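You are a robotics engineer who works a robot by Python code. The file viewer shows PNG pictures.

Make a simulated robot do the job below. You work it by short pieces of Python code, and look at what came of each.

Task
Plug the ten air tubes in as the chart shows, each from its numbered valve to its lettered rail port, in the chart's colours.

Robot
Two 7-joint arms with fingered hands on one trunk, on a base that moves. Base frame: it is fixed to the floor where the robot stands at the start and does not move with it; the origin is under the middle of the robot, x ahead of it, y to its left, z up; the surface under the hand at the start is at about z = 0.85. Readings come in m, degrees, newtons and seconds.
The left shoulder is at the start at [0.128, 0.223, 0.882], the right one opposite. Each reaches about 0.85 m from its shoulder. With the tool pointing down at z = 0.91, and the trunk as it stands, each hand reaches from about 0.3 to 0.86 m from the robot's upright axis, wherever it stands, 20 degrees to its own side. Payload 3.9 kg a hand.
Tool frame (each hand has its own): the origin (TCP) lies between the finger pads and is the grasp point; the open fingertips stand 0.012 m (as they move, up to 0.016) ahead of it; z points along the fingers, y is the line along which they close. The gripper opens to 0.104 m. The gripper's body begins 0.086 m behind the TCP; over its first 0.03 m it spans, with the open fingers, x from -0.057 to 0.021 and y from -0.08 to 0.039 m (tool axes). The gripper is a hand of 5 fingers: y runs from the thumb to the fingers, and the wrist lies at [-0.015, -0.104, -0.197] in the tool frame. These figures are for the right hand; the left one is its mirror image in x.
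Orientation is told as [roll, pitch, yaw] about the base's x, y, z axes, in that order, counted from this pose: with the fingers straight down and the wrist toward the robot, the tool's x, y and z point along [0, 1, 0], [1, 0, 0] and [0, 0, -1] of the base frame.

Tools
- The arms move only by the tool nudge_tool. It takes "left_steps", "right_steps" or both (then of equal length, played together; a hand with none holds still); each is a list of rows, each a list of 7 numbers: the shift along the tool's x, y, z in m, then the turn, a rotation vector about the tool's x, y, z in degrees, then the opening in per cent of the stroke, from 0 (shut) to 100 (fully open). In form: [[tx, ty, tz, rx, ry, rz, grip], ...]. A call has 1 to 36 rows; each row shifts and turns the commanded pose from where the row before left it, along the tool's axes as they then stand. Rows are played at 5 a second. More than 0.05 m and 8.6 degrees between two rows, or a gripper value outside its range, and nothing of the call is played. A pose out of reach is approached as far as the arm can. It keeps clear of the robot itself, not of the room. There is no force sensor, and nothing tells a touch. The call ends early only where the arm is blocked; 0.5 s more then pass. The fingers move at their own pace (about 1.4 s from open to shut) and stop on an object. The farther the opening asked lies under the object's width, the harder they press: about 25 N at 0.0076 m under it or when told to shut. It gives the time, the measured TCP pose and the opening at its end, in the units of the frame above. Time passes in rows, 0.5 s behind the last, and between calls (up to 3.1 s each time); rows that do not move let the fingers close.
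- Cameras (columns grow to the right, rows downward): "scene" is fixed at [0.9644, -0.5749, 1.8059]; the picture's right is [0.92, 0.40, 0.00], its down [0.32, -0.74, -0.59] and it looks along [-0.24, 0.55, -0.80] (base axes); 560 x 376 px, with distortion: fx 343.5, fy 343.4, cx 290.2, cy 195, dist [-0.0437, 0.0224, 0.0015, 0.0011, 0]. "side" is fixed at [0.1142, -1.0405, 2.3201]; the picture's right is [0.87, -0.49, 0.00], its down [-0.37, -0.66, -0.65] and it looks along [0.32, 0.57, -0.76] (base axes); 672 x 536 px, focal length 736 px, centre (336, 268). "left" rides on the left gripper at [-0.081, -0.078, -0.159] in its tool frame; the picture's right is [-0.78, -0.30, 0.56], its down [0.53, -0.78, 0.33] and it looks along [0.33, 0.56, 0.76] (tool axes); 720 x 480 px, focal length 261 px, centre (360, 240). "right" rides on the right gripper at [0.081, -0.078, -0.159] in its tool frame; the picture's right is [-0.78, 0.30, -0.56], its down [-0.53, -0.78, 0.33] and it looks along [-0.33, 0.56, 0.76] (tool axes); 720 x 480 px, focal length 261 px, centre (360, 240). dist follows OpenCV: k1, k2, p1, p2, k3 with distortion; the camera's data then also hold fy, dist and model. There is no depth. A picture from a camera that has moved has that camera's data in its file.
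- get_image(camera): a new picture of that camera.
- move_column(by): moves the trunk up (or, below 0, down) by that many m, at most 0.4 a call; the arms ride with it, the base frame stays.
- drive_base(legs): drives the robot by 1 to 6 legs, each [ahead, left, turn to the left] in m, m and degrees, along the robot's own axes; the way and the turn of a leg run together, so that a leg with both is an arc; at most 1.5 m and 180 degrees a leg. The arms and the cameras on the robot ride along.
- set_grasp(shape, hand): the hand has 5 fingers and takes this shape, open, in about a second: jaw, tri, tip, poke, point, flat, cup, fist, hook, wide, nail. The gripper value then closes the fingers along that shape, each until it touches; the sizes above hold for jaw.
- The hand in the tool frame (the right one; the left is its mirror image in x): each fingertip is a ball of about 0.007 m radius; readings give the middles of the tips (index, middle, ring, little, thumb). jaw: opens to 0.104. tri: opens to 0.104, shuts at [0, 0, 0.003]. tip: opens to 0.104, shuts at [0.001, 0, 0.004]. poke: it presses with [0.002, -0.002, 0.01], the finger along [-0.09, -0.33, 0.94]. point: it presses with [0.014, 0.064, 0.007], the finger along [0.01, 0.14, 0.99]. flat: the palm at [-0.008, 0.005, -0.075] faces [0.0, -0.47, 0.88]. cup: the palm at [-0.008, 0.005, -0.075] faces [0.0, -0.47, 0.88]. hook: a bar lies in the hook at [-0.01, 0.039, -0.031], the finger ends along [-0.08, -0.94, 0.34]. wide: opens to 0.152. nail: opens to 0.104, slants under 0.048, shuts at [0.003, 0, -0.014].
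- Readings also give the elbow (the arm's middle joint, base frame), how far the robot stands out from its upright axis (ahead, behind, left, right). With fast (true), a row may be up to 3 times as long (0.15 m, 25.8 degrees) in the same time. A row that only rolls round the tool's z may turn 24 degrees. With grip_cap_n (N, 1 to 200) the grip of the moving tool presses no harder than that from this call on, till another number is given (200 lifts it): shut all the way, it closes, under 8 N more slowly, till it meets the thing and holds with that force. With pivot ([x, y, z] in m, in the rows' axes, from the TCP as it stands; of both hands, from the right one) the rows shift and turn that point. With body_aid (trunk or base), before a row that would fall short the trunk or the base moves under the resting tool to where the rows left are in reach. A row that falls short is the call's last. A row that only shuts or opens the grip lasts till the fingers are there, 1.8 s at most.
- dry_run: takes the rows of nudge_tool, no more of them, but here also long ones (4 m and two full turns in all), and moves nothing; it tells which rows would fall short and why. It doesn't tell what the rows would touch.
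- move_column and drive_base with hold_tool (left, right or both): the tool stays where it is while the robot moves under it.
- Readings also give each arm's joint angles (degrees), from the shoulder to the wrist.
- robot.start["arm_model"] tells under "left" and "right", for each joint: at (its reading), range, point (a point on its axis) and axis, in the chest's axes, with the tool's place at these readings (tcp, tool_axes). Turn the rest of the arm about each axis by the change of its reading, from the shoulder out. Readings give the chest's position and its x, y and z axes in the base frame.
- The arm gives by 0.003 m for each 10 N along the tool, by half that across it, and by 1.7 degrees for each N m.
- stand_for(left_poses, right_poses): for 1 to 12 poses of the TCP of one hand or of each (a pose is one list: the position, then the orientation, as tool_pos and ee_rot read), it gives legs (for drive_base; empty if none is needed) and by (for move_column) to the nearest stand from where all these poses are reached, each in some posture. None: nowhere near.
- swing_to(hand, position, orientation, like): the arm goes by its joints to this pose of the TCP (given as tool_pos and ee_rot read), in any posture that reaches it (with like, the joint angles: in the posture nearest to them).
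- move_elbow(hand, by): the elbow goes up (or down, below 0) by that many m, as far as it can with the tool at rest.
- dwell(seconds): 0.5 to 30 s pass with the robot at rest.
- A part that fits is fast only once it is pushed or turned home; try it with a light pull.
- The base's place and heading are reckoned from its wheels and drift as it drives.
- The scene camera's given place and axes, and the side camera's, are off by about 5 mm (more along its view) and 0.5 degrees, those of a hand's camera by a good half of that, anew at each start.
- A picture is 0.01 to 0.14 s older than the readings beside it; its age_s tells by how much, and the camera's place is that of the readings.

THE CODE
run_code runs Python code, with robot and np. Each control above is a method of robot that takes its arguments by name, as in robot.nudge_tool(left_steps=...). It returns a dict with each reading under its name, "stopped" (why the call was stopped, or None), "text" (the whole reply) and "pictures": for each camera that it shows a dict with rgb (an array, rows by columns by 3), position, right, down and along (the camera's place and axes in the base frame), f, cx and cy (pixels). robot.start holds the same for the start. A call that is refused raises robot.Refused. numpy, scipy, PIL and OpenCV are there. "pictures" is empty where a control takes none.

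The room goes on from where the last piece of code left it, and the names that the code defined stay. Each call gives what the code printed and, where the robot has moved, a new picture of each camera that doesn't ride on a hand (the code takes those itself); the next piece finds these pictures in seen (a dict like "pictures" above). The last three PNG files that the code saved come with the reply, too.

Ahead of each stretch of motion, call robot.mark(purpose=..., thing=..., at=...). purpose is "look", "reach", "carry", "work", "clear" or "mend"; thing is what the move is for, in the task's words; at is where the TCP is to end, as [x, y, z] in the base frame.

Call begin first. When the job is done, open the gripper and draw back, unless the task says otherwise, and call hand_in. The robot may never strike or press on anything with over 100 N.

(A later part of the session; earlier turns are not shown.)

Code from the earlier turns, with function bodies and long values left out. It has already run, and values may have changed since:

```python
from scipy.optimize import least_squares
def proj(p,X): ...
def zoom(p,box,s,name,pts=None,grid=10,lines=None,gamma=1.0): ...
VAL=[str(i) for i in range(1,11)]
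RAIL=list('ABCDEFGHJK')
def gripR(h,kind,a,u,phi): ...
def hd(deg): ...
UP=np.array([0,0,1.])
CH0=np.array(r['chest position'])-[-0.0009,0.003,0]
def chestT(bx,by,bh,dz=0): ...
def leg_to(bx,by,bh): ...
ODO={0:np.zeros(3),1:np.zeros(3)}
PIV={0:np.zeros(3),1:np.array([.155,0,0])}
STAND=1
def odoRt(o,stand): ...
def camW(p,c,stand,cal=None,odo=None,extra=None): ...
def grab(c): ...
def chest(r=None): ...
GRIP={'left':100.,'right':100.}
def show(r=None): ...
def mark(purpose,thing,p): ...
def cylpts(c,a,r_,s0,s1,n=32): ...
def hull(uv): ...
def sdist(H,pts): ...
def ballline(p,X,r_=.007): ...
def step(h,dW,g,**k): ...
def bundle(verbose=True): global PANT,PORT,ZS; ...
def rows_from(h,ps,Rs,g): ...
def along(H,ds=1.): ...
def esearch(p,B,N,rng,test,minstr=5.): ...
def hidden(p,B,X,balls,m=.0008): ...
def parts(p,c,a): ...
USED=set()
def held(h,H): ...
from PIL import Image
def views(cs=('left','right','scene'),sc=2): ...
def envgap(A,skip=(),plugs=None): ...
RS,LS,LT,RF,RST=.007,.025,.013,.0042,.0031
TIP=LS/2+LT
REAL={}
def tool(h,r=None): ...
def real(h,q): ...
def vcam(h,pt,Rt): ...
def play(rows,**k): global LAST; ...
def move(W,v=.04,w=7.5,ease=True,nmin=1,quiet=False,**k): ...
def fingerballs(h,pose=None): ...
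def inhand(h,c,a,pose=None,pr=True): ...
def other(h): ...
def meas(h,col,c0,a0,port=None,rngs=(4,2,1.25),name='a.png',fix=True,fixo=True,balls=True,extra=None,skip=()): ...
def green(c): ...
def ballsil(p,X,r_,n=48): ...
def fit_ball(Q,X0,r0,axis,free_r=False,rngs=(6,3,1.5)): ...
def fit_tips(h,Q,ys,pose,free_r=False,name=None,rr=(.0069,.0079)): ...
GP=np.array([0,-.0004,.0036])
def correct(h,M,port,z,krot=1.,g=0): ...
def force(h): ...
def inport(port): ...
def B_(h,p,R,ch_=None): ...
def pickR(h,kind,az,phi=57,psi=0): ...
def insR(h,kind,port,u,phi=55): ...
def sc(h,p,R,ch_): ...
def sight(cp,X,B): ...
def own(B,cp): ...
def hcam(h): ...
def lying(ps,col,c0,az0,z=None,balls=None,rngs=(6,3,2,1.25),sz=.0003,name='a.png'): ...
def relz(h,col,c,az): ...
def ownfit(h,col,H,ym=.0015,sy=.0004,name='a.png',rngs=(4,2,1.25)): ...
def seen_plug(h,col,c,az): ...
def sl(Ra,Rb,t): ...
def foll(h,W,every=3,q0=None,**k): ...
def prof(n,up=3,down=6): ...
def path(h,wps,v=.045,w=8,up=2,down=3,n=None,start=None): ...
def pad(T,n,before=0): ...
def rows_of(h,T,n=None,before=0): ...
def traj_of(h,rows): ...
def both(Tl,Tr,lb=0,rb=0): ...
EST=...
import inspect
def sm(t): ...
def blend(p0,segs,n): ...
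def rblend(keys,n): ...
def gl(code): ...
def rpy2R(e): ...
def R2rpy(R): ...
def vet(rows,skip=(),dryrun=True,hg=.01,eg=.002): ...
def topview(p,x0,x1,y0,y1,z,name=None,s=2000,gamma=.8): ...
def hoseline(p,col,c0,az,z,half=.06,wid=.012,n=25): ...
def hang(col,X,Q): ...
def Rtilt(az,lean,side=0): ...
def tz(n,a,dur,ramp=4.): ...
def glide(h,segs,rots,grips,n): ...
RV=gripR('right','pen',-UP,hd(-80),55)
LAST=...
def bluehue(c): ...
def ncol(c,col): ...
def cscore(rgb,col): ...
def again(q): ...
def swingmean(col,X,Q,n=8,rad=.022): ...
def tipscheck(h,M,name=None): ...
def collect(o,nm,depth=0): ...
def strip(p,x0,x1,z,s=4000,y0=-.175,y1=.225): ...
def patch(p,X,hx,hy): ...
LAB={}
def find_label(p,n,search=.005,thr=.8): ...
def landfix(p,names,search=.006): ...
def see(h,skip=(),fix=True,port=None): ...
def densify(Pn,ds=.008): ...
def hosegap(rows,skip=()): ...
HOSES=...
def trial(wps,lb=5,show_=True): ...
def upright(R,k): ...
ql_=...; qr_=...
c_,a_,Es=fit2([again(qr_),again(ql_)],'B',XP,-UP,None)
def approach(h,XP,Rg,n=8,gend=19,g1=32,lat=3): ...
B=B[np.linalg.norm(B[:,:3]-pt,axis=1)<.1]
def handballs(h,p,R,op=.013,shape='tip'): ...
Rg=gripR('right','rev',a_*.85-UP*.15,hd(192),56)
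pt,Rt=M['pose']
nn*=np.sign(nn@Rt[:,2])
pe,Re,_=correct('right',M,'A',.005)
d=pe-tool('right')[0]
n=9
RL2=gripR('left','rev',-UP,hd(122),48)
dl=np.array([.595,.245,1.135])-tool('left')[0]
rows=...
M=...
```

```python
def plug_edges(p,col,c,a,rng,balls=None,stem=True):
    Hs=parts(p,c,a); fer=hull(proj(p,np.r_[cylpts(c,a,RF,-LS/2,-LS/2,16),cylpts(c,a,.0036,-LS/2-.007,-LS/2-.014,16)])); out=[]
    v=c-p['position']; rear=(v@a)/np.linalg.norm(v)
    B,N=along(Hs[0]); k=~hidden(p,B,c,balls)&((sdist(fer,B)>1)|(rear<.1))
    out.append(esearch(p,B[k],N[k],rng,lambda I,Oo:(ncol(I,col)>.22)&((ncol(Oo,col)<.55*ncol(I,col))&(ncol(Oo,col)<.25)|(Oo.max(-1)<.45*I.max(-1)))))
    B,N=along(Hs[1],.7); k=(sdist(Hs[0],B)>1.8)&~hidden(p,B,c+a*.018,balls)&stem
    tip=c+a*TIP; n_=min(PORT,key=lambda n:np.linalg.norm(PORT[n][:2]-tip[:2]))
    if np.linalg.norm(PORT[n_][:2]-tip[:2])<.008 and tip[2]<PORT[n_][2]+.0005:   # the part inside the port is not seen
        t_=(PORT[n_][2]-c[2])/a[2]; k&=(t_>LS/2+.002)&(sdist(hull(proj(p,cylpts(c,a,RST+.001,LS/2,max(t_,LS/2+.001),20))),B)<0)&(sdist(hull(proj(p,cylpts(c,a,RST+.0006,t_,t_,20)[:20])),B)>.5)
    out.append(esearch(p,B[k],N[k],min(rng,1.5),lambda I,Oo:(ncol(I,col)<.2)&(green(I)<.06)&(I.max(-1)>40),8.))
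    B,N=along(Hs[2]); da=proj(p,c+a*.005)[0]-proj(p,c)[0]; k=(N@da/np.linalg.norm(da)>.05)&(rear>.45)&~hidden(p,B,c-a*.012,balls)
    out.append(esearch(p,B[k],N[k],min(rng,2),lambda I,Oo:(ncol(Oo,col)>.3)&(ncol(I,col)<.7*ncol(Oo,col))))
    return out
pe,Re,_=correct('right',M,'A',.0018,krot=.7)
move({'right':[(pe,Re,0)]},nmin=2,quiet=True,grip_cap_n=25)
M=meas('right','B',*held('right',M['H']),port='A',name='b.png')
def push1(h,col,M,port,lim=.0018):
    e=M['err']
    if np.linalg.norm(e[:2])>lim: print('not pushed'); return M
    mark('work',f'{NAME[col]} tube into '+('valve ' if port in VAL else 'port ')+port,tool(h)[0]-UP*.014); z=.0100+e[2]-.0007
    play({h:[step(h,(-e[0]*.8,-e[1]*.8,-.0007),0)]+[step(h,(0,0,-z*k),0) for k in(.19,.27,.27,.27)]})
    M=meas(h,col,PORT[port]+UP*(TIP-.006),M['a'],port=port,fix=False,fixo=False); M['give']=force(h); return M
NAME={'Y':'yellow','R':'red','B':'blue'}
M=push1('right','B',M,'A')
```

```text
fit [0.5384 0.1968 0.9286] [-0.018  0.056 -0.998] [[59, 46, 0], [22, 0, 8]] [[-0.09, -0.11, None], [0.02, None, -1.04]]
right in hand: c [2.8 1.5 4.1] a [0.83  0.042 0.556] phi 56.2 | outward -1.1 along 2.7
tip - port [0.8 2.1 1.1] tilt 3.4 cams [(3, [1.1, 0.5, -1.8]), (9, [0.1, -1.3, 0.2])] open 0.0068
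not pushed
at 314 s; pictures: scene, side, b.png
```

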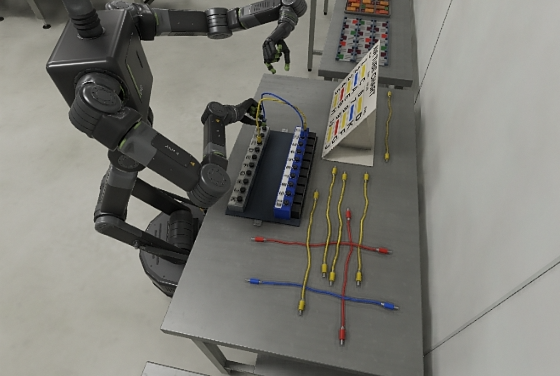

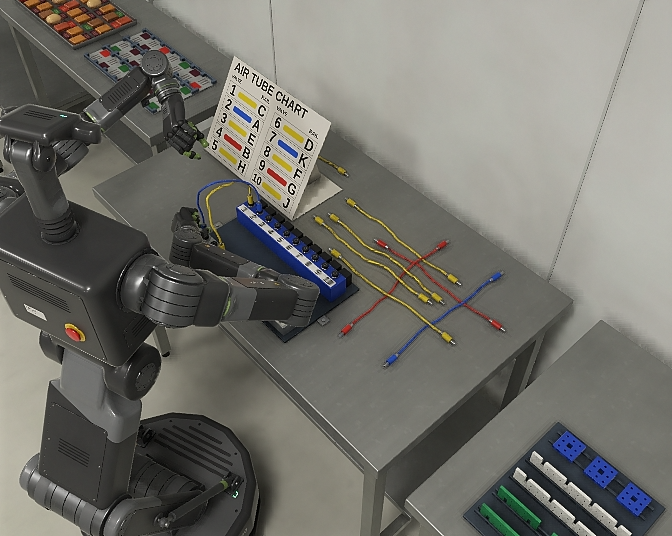

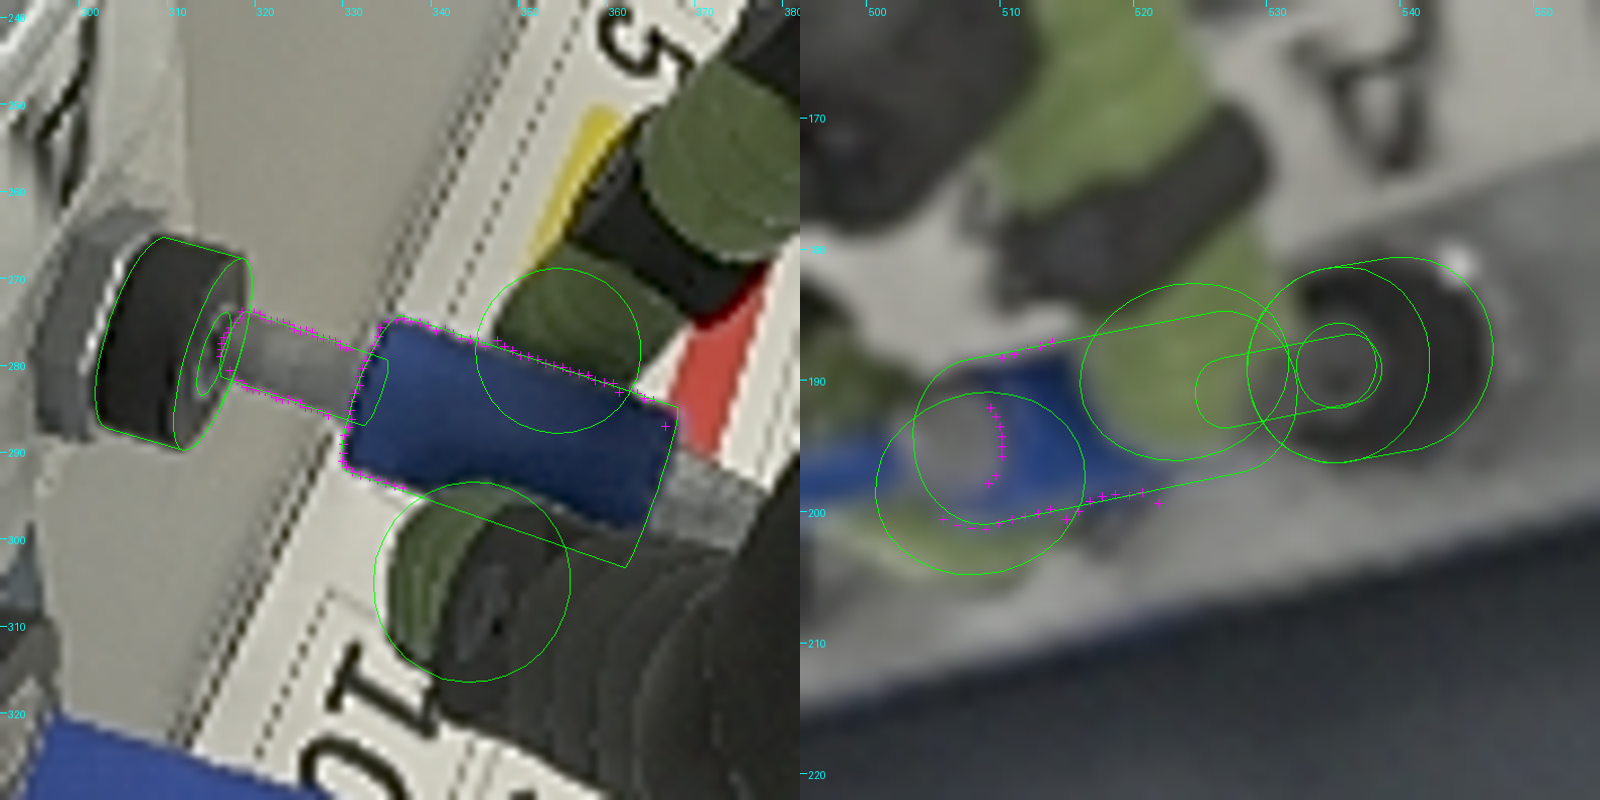

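```python
M['err']=np.array([.0008,.0019,.0011]); M=push1('right','B',M,'A',lim=.003)
```

```text
fit [0.5374 0.1958 0.9204] [ 0.029  0.05  -0.998] [[60, 5, 0], [18, 0, 8]] [[0.02, -0.05, None], [-0.27, None, -1.09]]
right in hand: c [1.4 2.2 3.5] a [0.806 0.023 0.591] phi 53.8 | outward -0.9 along 1.2
tip - port [ 1.   0.9 -7.2] tilt 3.3 cams [(3, [0.1, -0.4, -0.4]), (7, [0.8, -1.3, -0.2])] open 0.0071
give [-0.5 -0.1  1.4] turn [ 0.21 -0.12 -0.01]
at 316 s; pictures: scene, side, a.png
```

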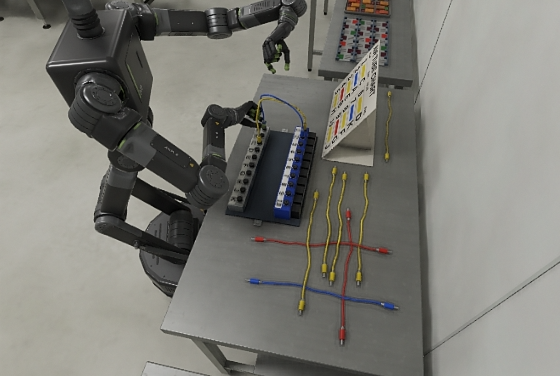

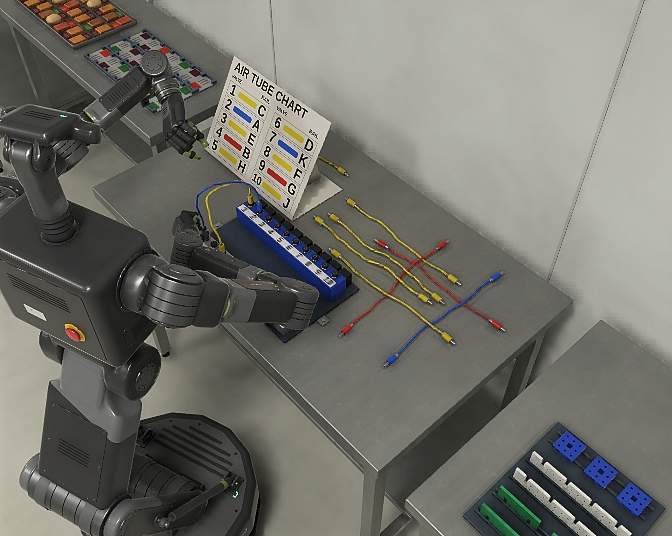

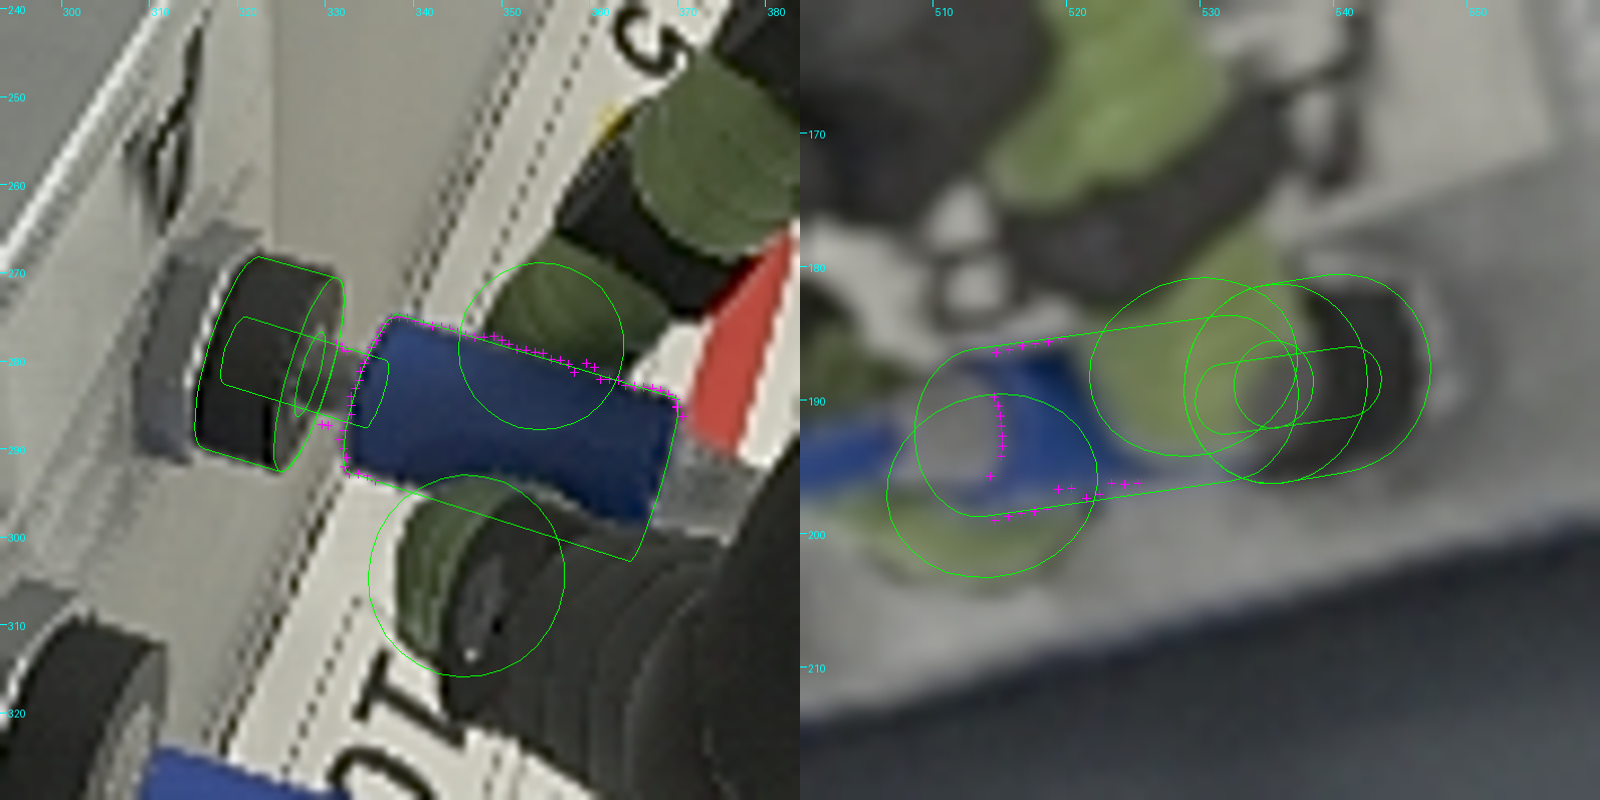

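```python
def push2(h,col,M,port,lat=(0,0),give=8.8):
    z=(.0126+M['err'][2])+(give-M['give'][2])*1e-3; print('push',round(z*1e3,1))
    play({h:[step(h,(lat[0]*k,lat[1]*k,-z*k),0) for k in(.24,.3,.27,.19)]})
    M=meas(h,col,PORT[port]+UP*.0135,M['a'],port=port,fix=False,fixo=False,extra=inport(port),name='b.png'); M['give']=force(h); return M
def pull(h,col,M,port):
    z=M['give'][2]*1e-3+.004; mark('work',f'{NAME[col]} tube in '+('valve ' if port in VAL else 'port ')+port+', light pull',tool(h)[0]+UP*z)
    play({h:[step(h,(0,0,z*k),0) for k in(.37,.37,.26)]})
    M=meas(h,col,PORT[port]+UP*.0135,M['a'],port=port,fix=False,fixo=False,extra=inport(port),name='c.png'); M['give']=force(h); return M
M=push2('right','B',M,'A')
if M['err'][2]<-.0118: M=pull('right','B',M,'A')
```

```text
push 12.8
fit [0.5367 0.1969 0.9151] [ 0.008 -0.015 -1.   ] [[58, 0, 0], [22, 0, 9]] [[-0.06, None, None], [-0.36, None, -0.12]]
right in hand: c [-0.6  1.9  1.9] a [ 0.828 -0.042  0.56 ] phi 55.9 | outward -1.1 along -1.5
tip - port [ -0.2   0.4 -12.5] tilt 1.0 cams [(3, [-1.0, 0.3, -1.5]), (8, [0.5, -1.1, -0.1])] open 0.0066
give [-1.   1.4  6.3] turn [ 0.62 -0.27  0.1 ]
fit [0.5369 0.1959 0.9149] [ 0.011  0.037 -0.999] [[63, 0, 0], [18, 0, 8]] [[-0.09, None, None], [-0.17, None, -0.24]]
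right in hand: c [1.8 2.  2.6] a [0.815 0.017 0.579] phi 54.6 | outward -1.9 along 1.0
tip - port [  0.    0.7 -12.6] tilt 2.2 cams [(3, [-0.1, 1.6, -1.5]), (8, [0.6, -1.6, -0.7])] open 0.0065
give [-0.   0.4 -1.7] turn [-0.02  0.19  0.03]
at 318 s; pictures: scene, side, b.png, c.png
```

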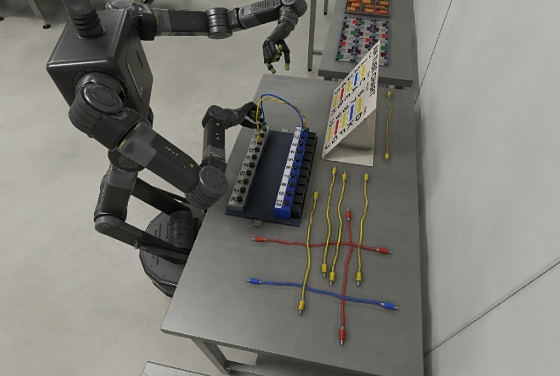

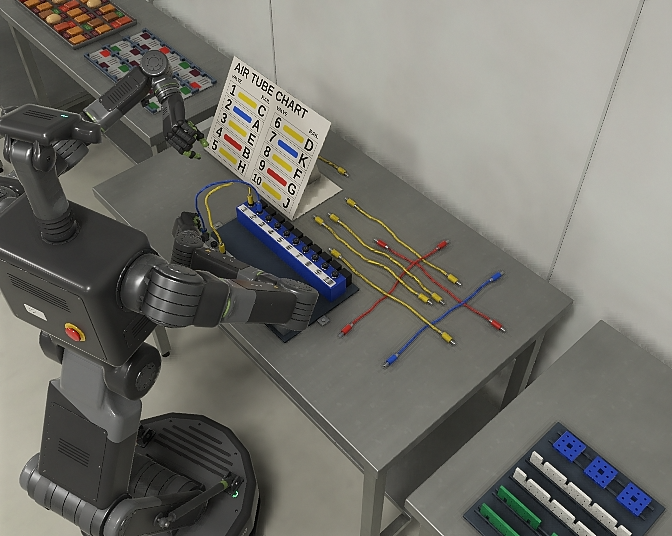

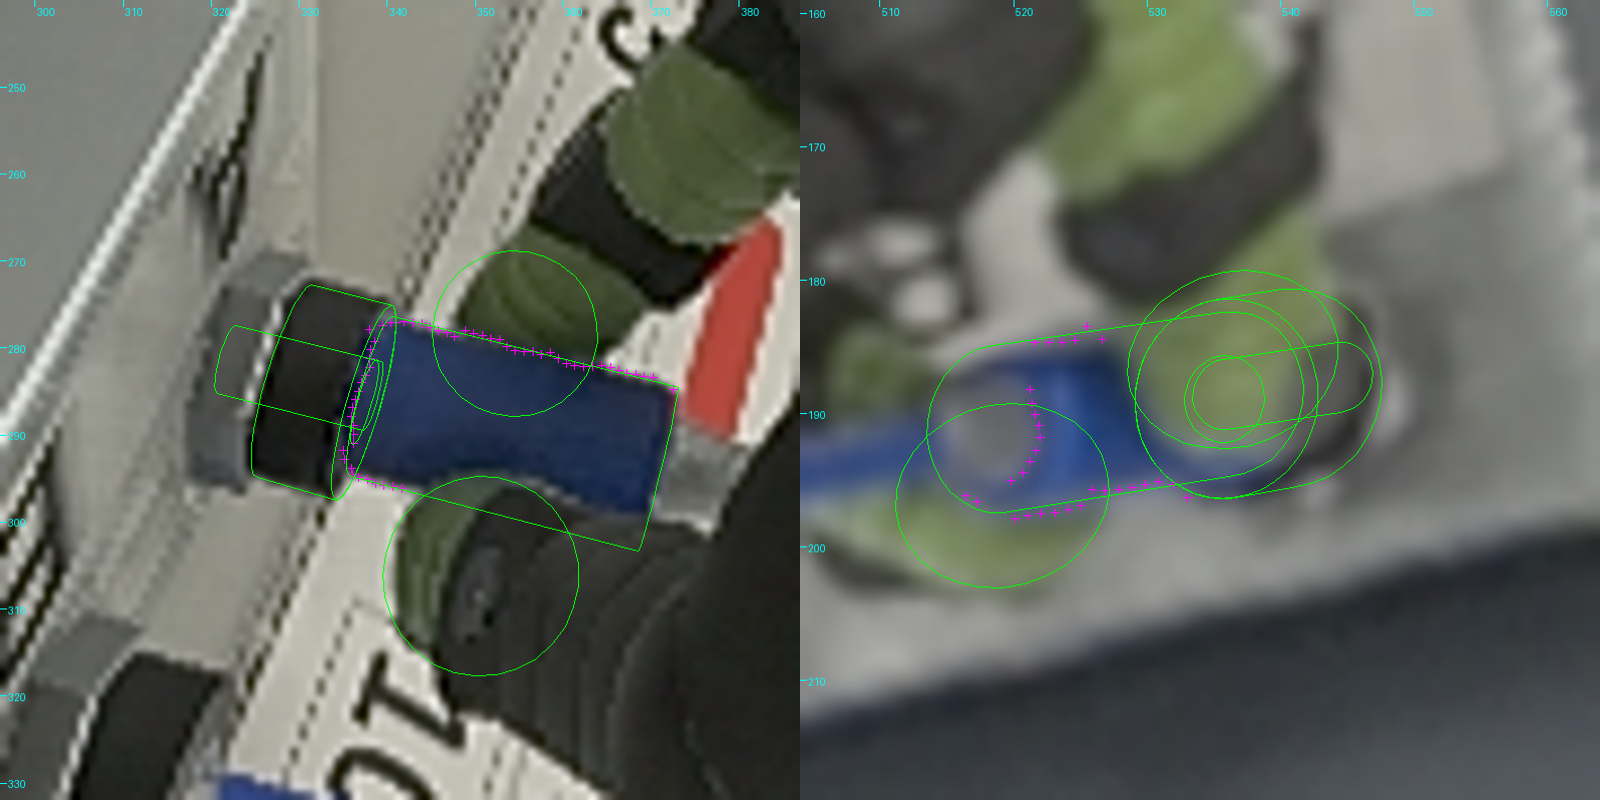

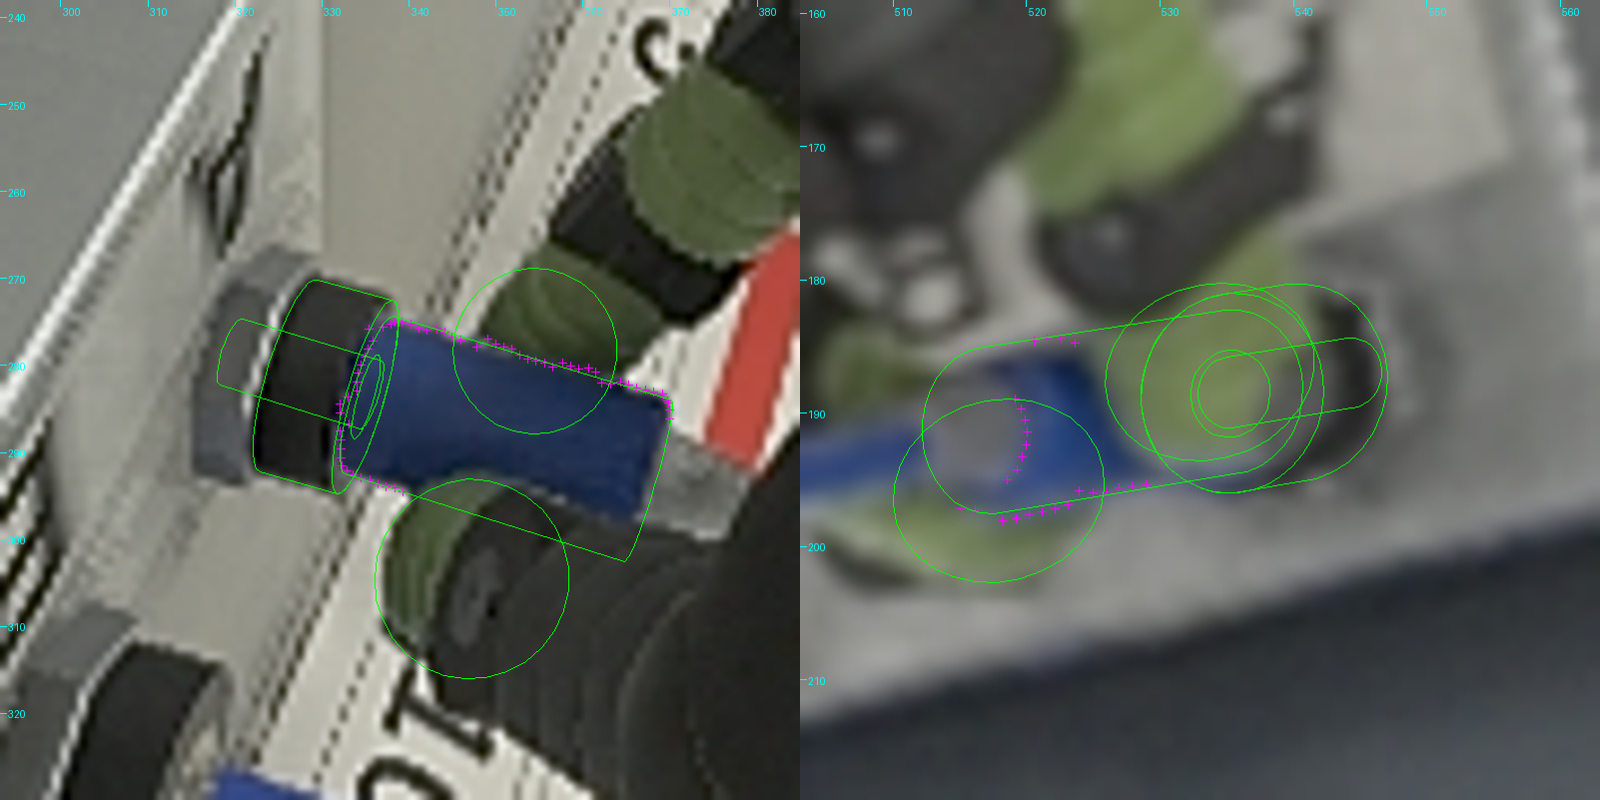

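```python
USED.add('A'); import time; t0=time.time()
print(CH0,chest()[0],LAST['robot x, y, heading'],{k:v for k,v in LAST.items() if 'stands' in k or 'out' in k})
def RN(az): return Rtilt(az,0)
KEY=[]
for nm,p,az in (('Y1',(.79,-.35),90),('R1',(.715,-.25),0),('Y3',(.865,-.25),90),('B1',(.735,-.39),0),('Y4',(.944,-.235),90),('R2',(.91,-.41),90)): KEY.append((nm,'right',np.r_[p,.846],RN(az)))
KEY.append(('upY3','right',np.array([.85,-.05,1.17]),Rtilt(110,15)))
for n in 'BEK':
    KEY.append(('hold'+n,'right',PORT[n]*[1,1,0]+[.03,-.06,1.24],Rtilt(130,20)))
    KEY.append(('ins'+n,'left',*insR('left','rev',n,177,58))); KEY.append(('wait'+n,'left',PORT[n]*[1,1,0]+[-.07,0,1.0],gripR('left','rev',-UP,hd(177),58)))
    KEY.append(('ring'+n,'left',PORT[n]*[1,1,0]+[.02,-.01,1.13],gripR('left','rev',-UP,hd(150),50)))
for n in ('3','10'):
    KEY.append(('v'+n,'right',*insR('right','pen',n,-80,55))); KEY.append(('g'+n,'right',PORT[n]*[1,1,0]+[-.03,-.1,1.02],RV))
KEY.append(('r10','left',np.array([.64,-.13,1.1]),gripR('left','rev',-UP,hd(150),50)))
print(' '*28+' '.join(f'{k[0]:>5}' for k in KEY))
dz0=chest()[0][2]-CH0[2]
for b in ((.15,0,20,0),(.16,-.10,30,0),(.19,-.10,30,0),(.19,-.14,35,-.03),(.18,-.08,35,-.03)):
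    c_h=chestT(b[0],b[1],b[2],dz0+b[3]); print(f'{str(b):28}'+' '.join(f'{sc(h,p,R,c_h):>5}' for nm,h,p,R in KEY))
print(time.time()-t0)
```

```text
[-0.0185 -0.0025  1.1914] [ 0.1238 -0.0127  1.2693] [0.1517, 0.0307, 32.5] {"right joints allow a turn about the tool's z of": [110.0, -180.0], 'stands out': [0.635, 0.307, 0.419, 0.387]}
                               Y1    R1    Y3    B1    Y4    R2  upY3 holdB  insB waitB ringB holdE  insE waitE ringE holdK  insK waitK ringK    v3    g3   v10   g10   r10
(0.15, 0, 20, 0)              1.0   1.0   1.0   1.0    -     -    1.0   1.0   1.0   0.4   1.0   1.0   1.0   0.4   1.0   1.0   0.9  -0.1   1.0   1.0   1.0   1.0   1.0   1.0
(0.16, -0.1, 30, 0)           1.0   0.6   1.0   1.0   1.0   1.0   1.0   1.0   1.0   1.0   1.0   0.9   1.0   0.6   1.0   0.6   1.0   0.3   1.0   1.0   1.0   1.0   1.0   1.0
(0.19, -0.1, 30, 0)           1.0   0.3   1.0   0.9   1.0   1.0   1.0   1.0   1.0   0.8   1.0   0.7   1.0   0.4   1.0   0.4   0.9  -0.1   1.0   1.0   1.0   1.0   1.0   1.0
(0.19, -0.14, 35, -0.03)      1.0   0.2   1.0   0.7   1.0   1.0   1.0   1.0   1.0   1.0   1.0   0.9   1.0   0.5   1.0   0.4   1.0   0.2   1.0   1.0   0.8   1.0   0.7   1.0
(0.18, -0.08, 35, -0.03)      1.0   0.3   1.0   1.0   1.0   1.0   1.0   1.0   1.0   0.8   1.0   0.7   1.0   0.4   1.0   0.6   0.7  -0.3   1.0   1.0   0.7   1.0   1.0   0.8
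0.7863724231719971
at 318 s; pictures: none, as the robot has not moved
```

```python
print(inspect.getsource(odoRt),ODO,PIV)
EST['right']=None; pr,Rr=tool('right'); d=-hd(12)*.055+UP*.05
rows={'right':[[0,0,0,0,0,0,24.]]}; GRIP['right']=24.; rows['right']+=glide('right',[(d,0,4,1.5)],[(upright(Rr,.2),0,4,1.5)],[],4); GRIP['right']=0.
if vet(rows,skip=('A',)) and hosegap(rows)>0:
    mark('clear','blue tube in port A',pr+d); play(rows); EST['right']=None; show()
    leg=leg_to(.16,-.10,30); print(leg)
    mark('reach','yellow tube for valve 3 to E',[.79,-.345,.85]); LAST=robot.drive_base(legs=[leg]); EST['left']=EST['right']=None; show(); print(LAST['robot x, y, heading'],chest()[0])
    PP=views(('left','right'),sc=2)
```

```text
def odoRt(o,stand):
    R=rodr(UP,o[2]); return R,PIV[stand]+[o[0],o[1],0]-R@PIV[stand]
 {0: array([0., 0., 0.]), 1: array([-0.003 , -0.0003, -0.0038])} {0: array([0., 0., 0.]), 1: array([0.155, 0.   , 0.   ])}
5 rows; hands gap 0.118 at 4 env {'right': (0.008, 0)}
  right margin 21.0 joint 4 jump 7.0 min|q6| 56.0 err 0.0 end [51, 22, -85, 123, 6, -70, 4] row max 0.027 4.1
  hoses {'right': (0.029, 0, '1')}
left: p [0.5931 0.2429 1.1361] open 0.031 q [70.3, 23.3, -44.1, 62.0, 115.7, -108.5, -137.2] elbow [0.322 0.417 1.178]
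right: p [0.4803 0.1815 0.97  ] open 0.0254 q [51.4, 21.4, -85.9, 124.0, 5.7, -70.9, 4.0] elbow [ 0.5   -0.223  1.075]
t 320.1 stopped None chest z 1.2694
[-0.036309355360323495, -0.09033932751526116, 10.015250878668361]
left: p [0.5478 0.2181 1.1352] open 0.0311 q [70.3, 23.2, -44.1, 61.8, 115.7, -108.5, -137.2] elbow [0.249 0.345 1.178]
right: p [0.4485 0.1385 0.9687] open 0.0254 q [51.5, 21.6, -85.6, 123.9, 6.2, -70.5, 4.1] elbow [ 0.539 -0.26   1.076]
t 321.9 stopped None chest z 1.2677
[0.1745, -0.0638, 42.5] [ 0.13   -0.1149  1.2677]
at 322 s; pictures: scene, side, a.png, b.png
```

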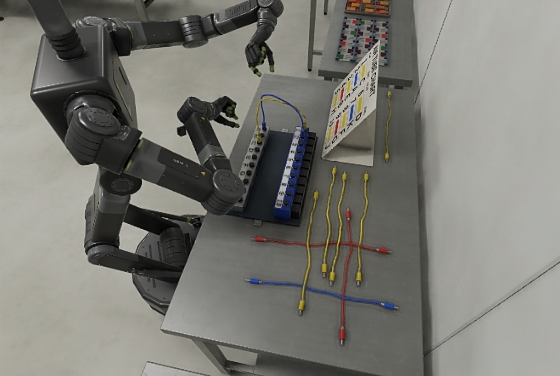

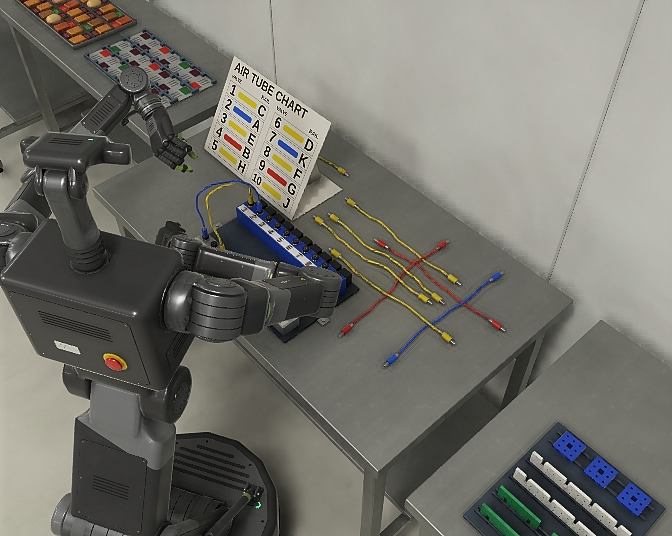

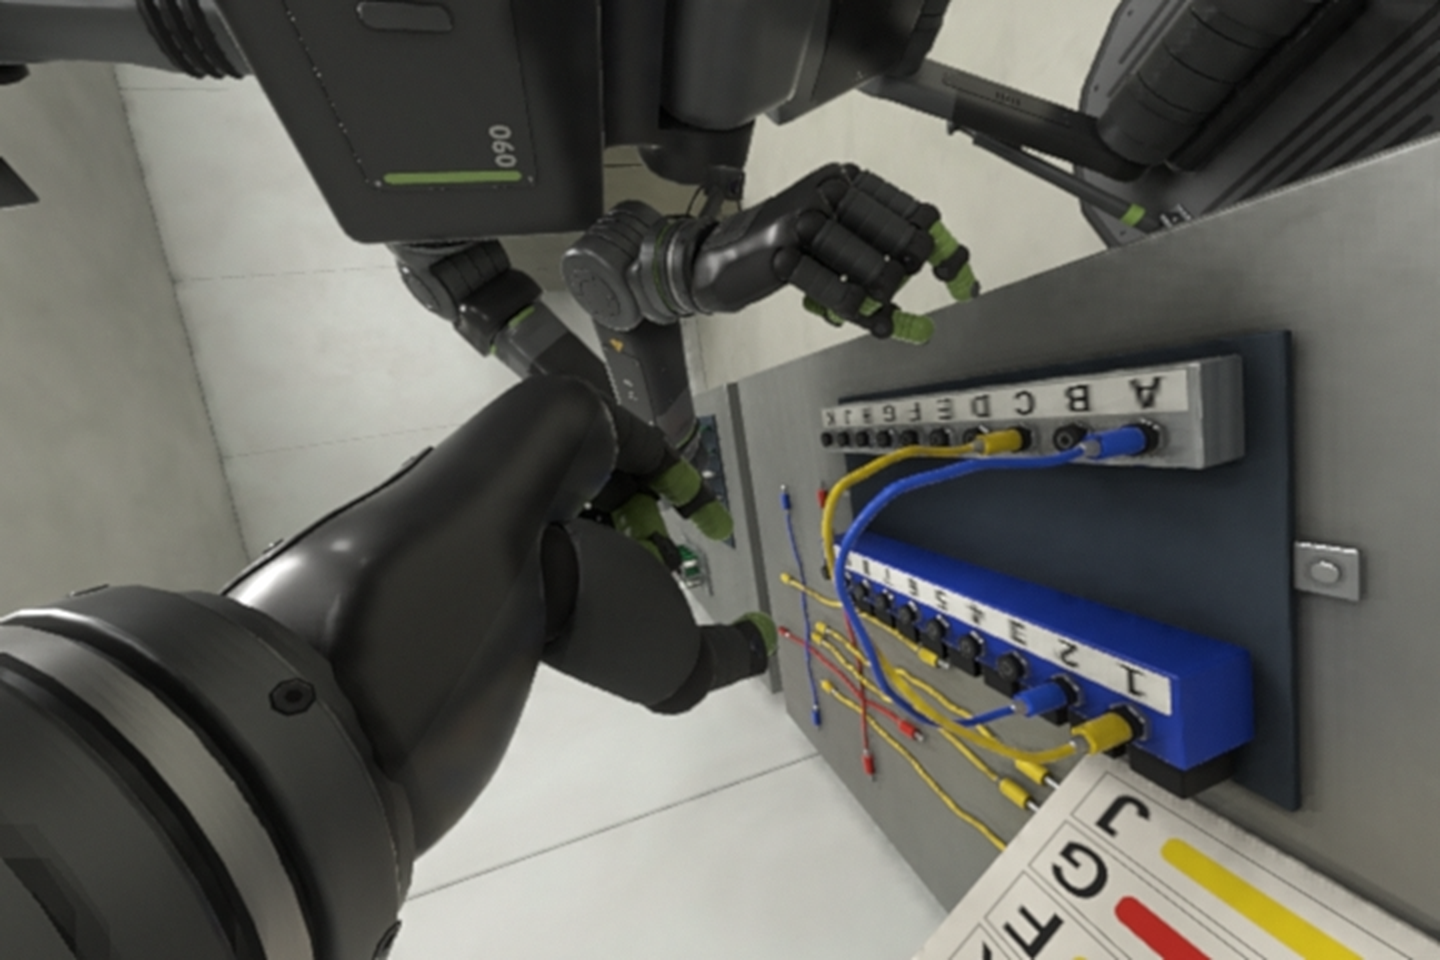

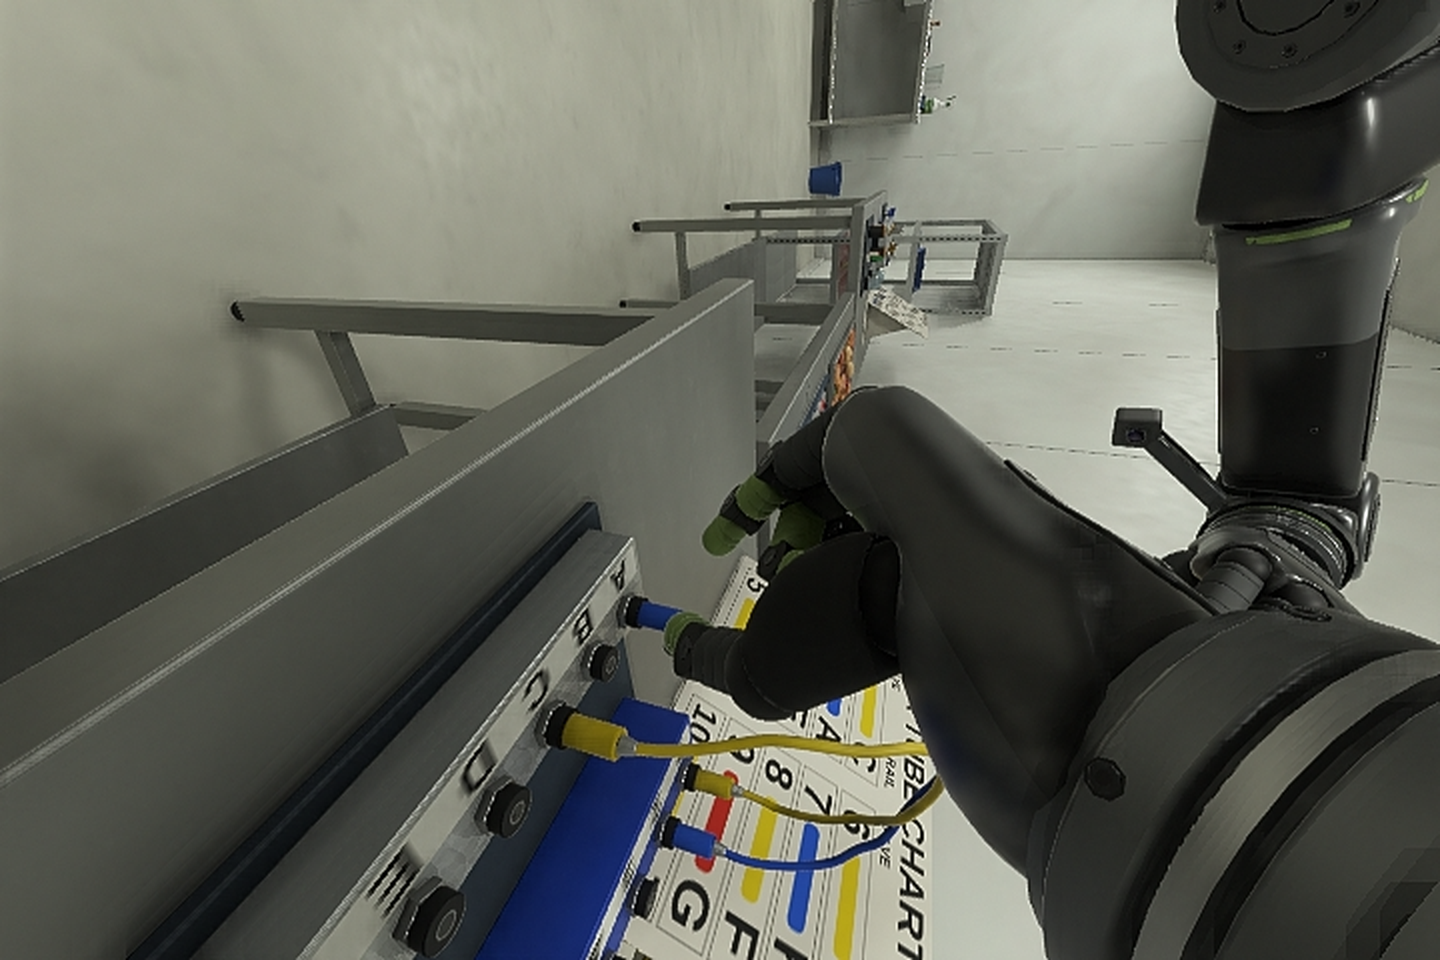

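```python
def restand(piv):
    global STAND
    new=STAND+1; Ro_,t=odoRt(ODO[STAND],STAND); PIV[new]=np.array([piv[0],piv[1],0.]); ODO[new]=np.r_[(Ro_@PIV[new]+t-PIV[new])[:2],ODO[STAND][2]]; STAND=new
    Pq=[grab(h) for h in('left','right')]; O_=[landfix(p,[n for n in VAL+RAIL if n not in USED],.012)[1] for p in Pq]; pts={**{'L'+n:LAB[n] for n in LAB},**PORT}; o0=ODO[new].copy()
    def f(x):
        r=[x[3:9]/.001,(x[2:3]-o0[2])/.005]
        for k,(p,o) in enumerate(zip(Pq,O_)):
            q=camW(p['raw'],p['cam'],new,odo=x[:3]); q['position']=q['position']+x[3+3*k:6+3*k]; r+=[(proj(q,pts[n])[0]-o[n])/.4 for n in o]
        return np.concatenate(r)
    r=least_squares(f,np.r_[o0,np.zeros(6)],x_scale=.001,loss='soft_l1'); ODO[new]=r.x[:3]; print('stand',new,[len(o) for o in O_],o0.round(4),'->',r.x.round(4))
restand((.16,-.10))
for h in('left','right'): q=see(h); print(h,q['n'],q['shift'].round(1),round(q['e'],2))
qs_=grab('scene'); qd_=grab('side')
def flat(ps,x0,x1,y0,y1,z,name,s=1500):
    ims=[topview(p,x0,x1,y0,y1,z,s=s) for p in ps]; W_=Image.new('RGB',(ims[0].width,sum(i.height for i in ims)))
    for k,i in enumerate(ims): W_.paste(i,(0,k*ims[0].height))
    W_.save(name)
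flat([qs_,qd_],.58,1.08,-.55,.15,.854,'a.png')
for q in (qs_,qd_): print((hoseline(q,'Y',np.array([.79,-.345]),90,.855,half=.03,n=7)*1e3).round(1).tolist())
```

```text
stand 2 [17, 8] [-0.0034 -0.0003 -0.0038] -> [-0.0038  0.0031 -0.0077  0.0011 -0.0001 -0.0003 -0.0011  0.0001 -0.0015]
left 17 [-0.2 -0.6 -0.2] 0.1
right 8 [-1.  -0.1 -1.6] 0.06
[[-30.0, -0.4, 7.8], [-20.0, -0.8, 8.8], [-10.0, -1.1, 9.3], [0.0, -1.3, 9.3], [10.0, -1.9, 9.5], [20.0, -3.3, 9.0], [30.0, -4.1, 9.3]]
[[-30.0, -3.5, 8.3], [-20.0, -3.3, 8.8], [-10.0, -3.6, 8.8], [0.0, -3.7, 9.0], [10.0, -4.0, 8.8], [20.0, -4.1, 9.0], [30.0, -4.3, 9.0]]
at 322 s; pictures: a.png
```

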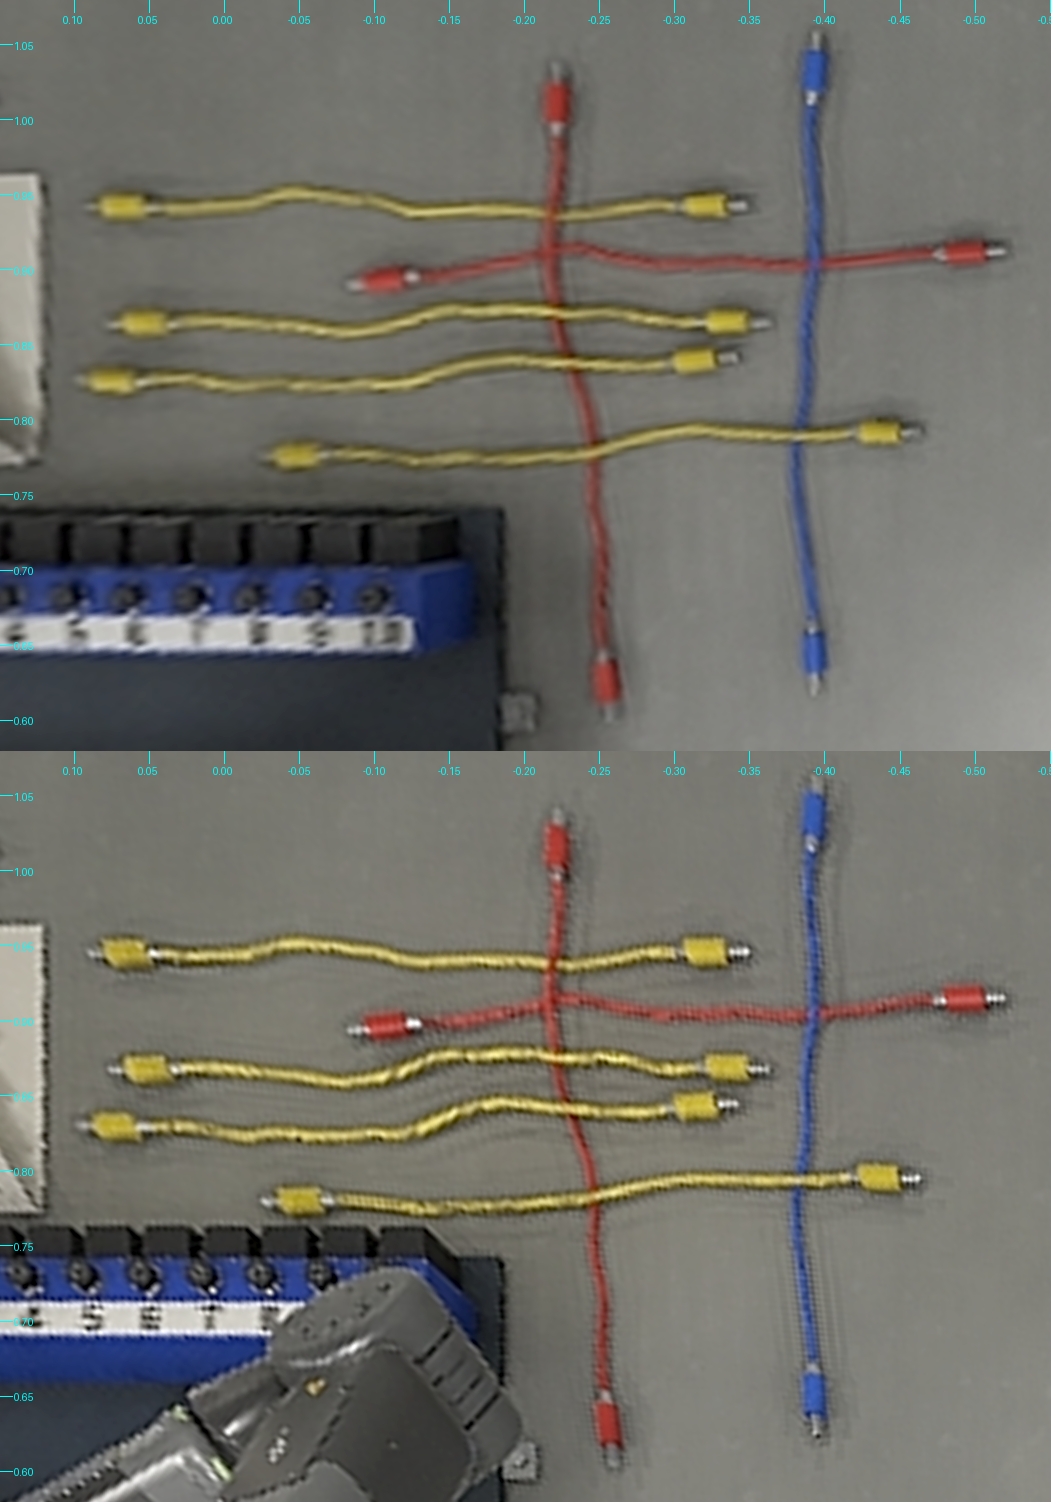

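```python
HOSES['2']=densify([(.692,.158,.955),(.68,.15,1.0),(.65,.15,1.045),(.61,.165,1.075),(.57,.185,1.07),(.545,.195,1.03),(.54,.197,.98),(.537,.196,.935)])
EST['right']=None; pr,Rr=tool('right'); RP=RN(91); XN=np.array([.792,-.345]); pe=np.r_[XN,.893]-RP@np.array([.003,-.0013,0])
wps=[((.475,.05,.99),upright(sl(Rr,RP,.2),.35),24),((.60,-.09,1.0),upright(sl(Rr,RP,.55),.6),24),((.75,-.285,.95),sl(Rr,RP,.93),24),(pe,RP,24)]
rows={'right':rows_from('right',*path('right',wps,v=.047,w=8.3,down=3))}
if vet(rows) and hosegap(rows)>.005:
    mark('reach','yellow tube for valve 3 to E',pe); play(rows); LAST=robot.set_grasp(shape='nail',hand='right'); GRIP['right']=100; EST['right']=None; show()
    qr_=see('right'); print(qr_['n'],qr_['shift'].round(1)); pt,Rt=REAL['right']
    for z in (.8525,.857): print(z,(hoseline(qr_,'Y',XN,90,z,half=.03,n=7)*1e3).round(1).tolist())
    Image.fromarray(qr_['rgb']).resize((1440,960),Image.LANCZOS).save('a.png')
```

```text
19 rows; hands gap 0.114 at 1 env {'right': (0.029, 18)}
  right margin 5.0 joint 4 jump 8.0 min|q6| 46.0 err 0.0002 end [23, 78, -45, 94, 43, -46, 60] row max 0.047 7.9
  hoses {'right': (0.061, 2, '1')}
left: p [0.5501 0.219  1.1363] open 0.0311 q [70.3, 23.3, -44.1, 61.8, 115.7, -108.5, -137.4] elbow [0.252 0.347 1.18 ]
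right: p [ 0.7931 -0.3477  0.8925] open 0.1023 q [20.9, 78.2, -42.8, 94.8, 42.2, -46.1, 61.0] elbow [ 0.466 -0.542  1.203]
t 327.6 stopped None chest z 1.2689
0 [0. 0. 0.]
0.8525 [[-30.0, 2.9, 5.3], [-20.0, 2.5, 5.3], [-10.0, 2.5, 5.5], [0.0, 2.2, 5.3], [10.0, 1.6, 5.0], [20.0, 0.7, 5.0], [30.0, 1.0, 5.3]]
0.857 [[-30.0, 4.6, 5.0], [-20.0, 4.4, 5.3], [-10.0, 4.3, 5.3], [0.0, 4.0, 5.0], [10.0, 3.4, 4.8], [20.0, 2.5, 5.0], [30.0, 2.7, 5.3]]
at 328 s; pictures: scene, side, a.png
```

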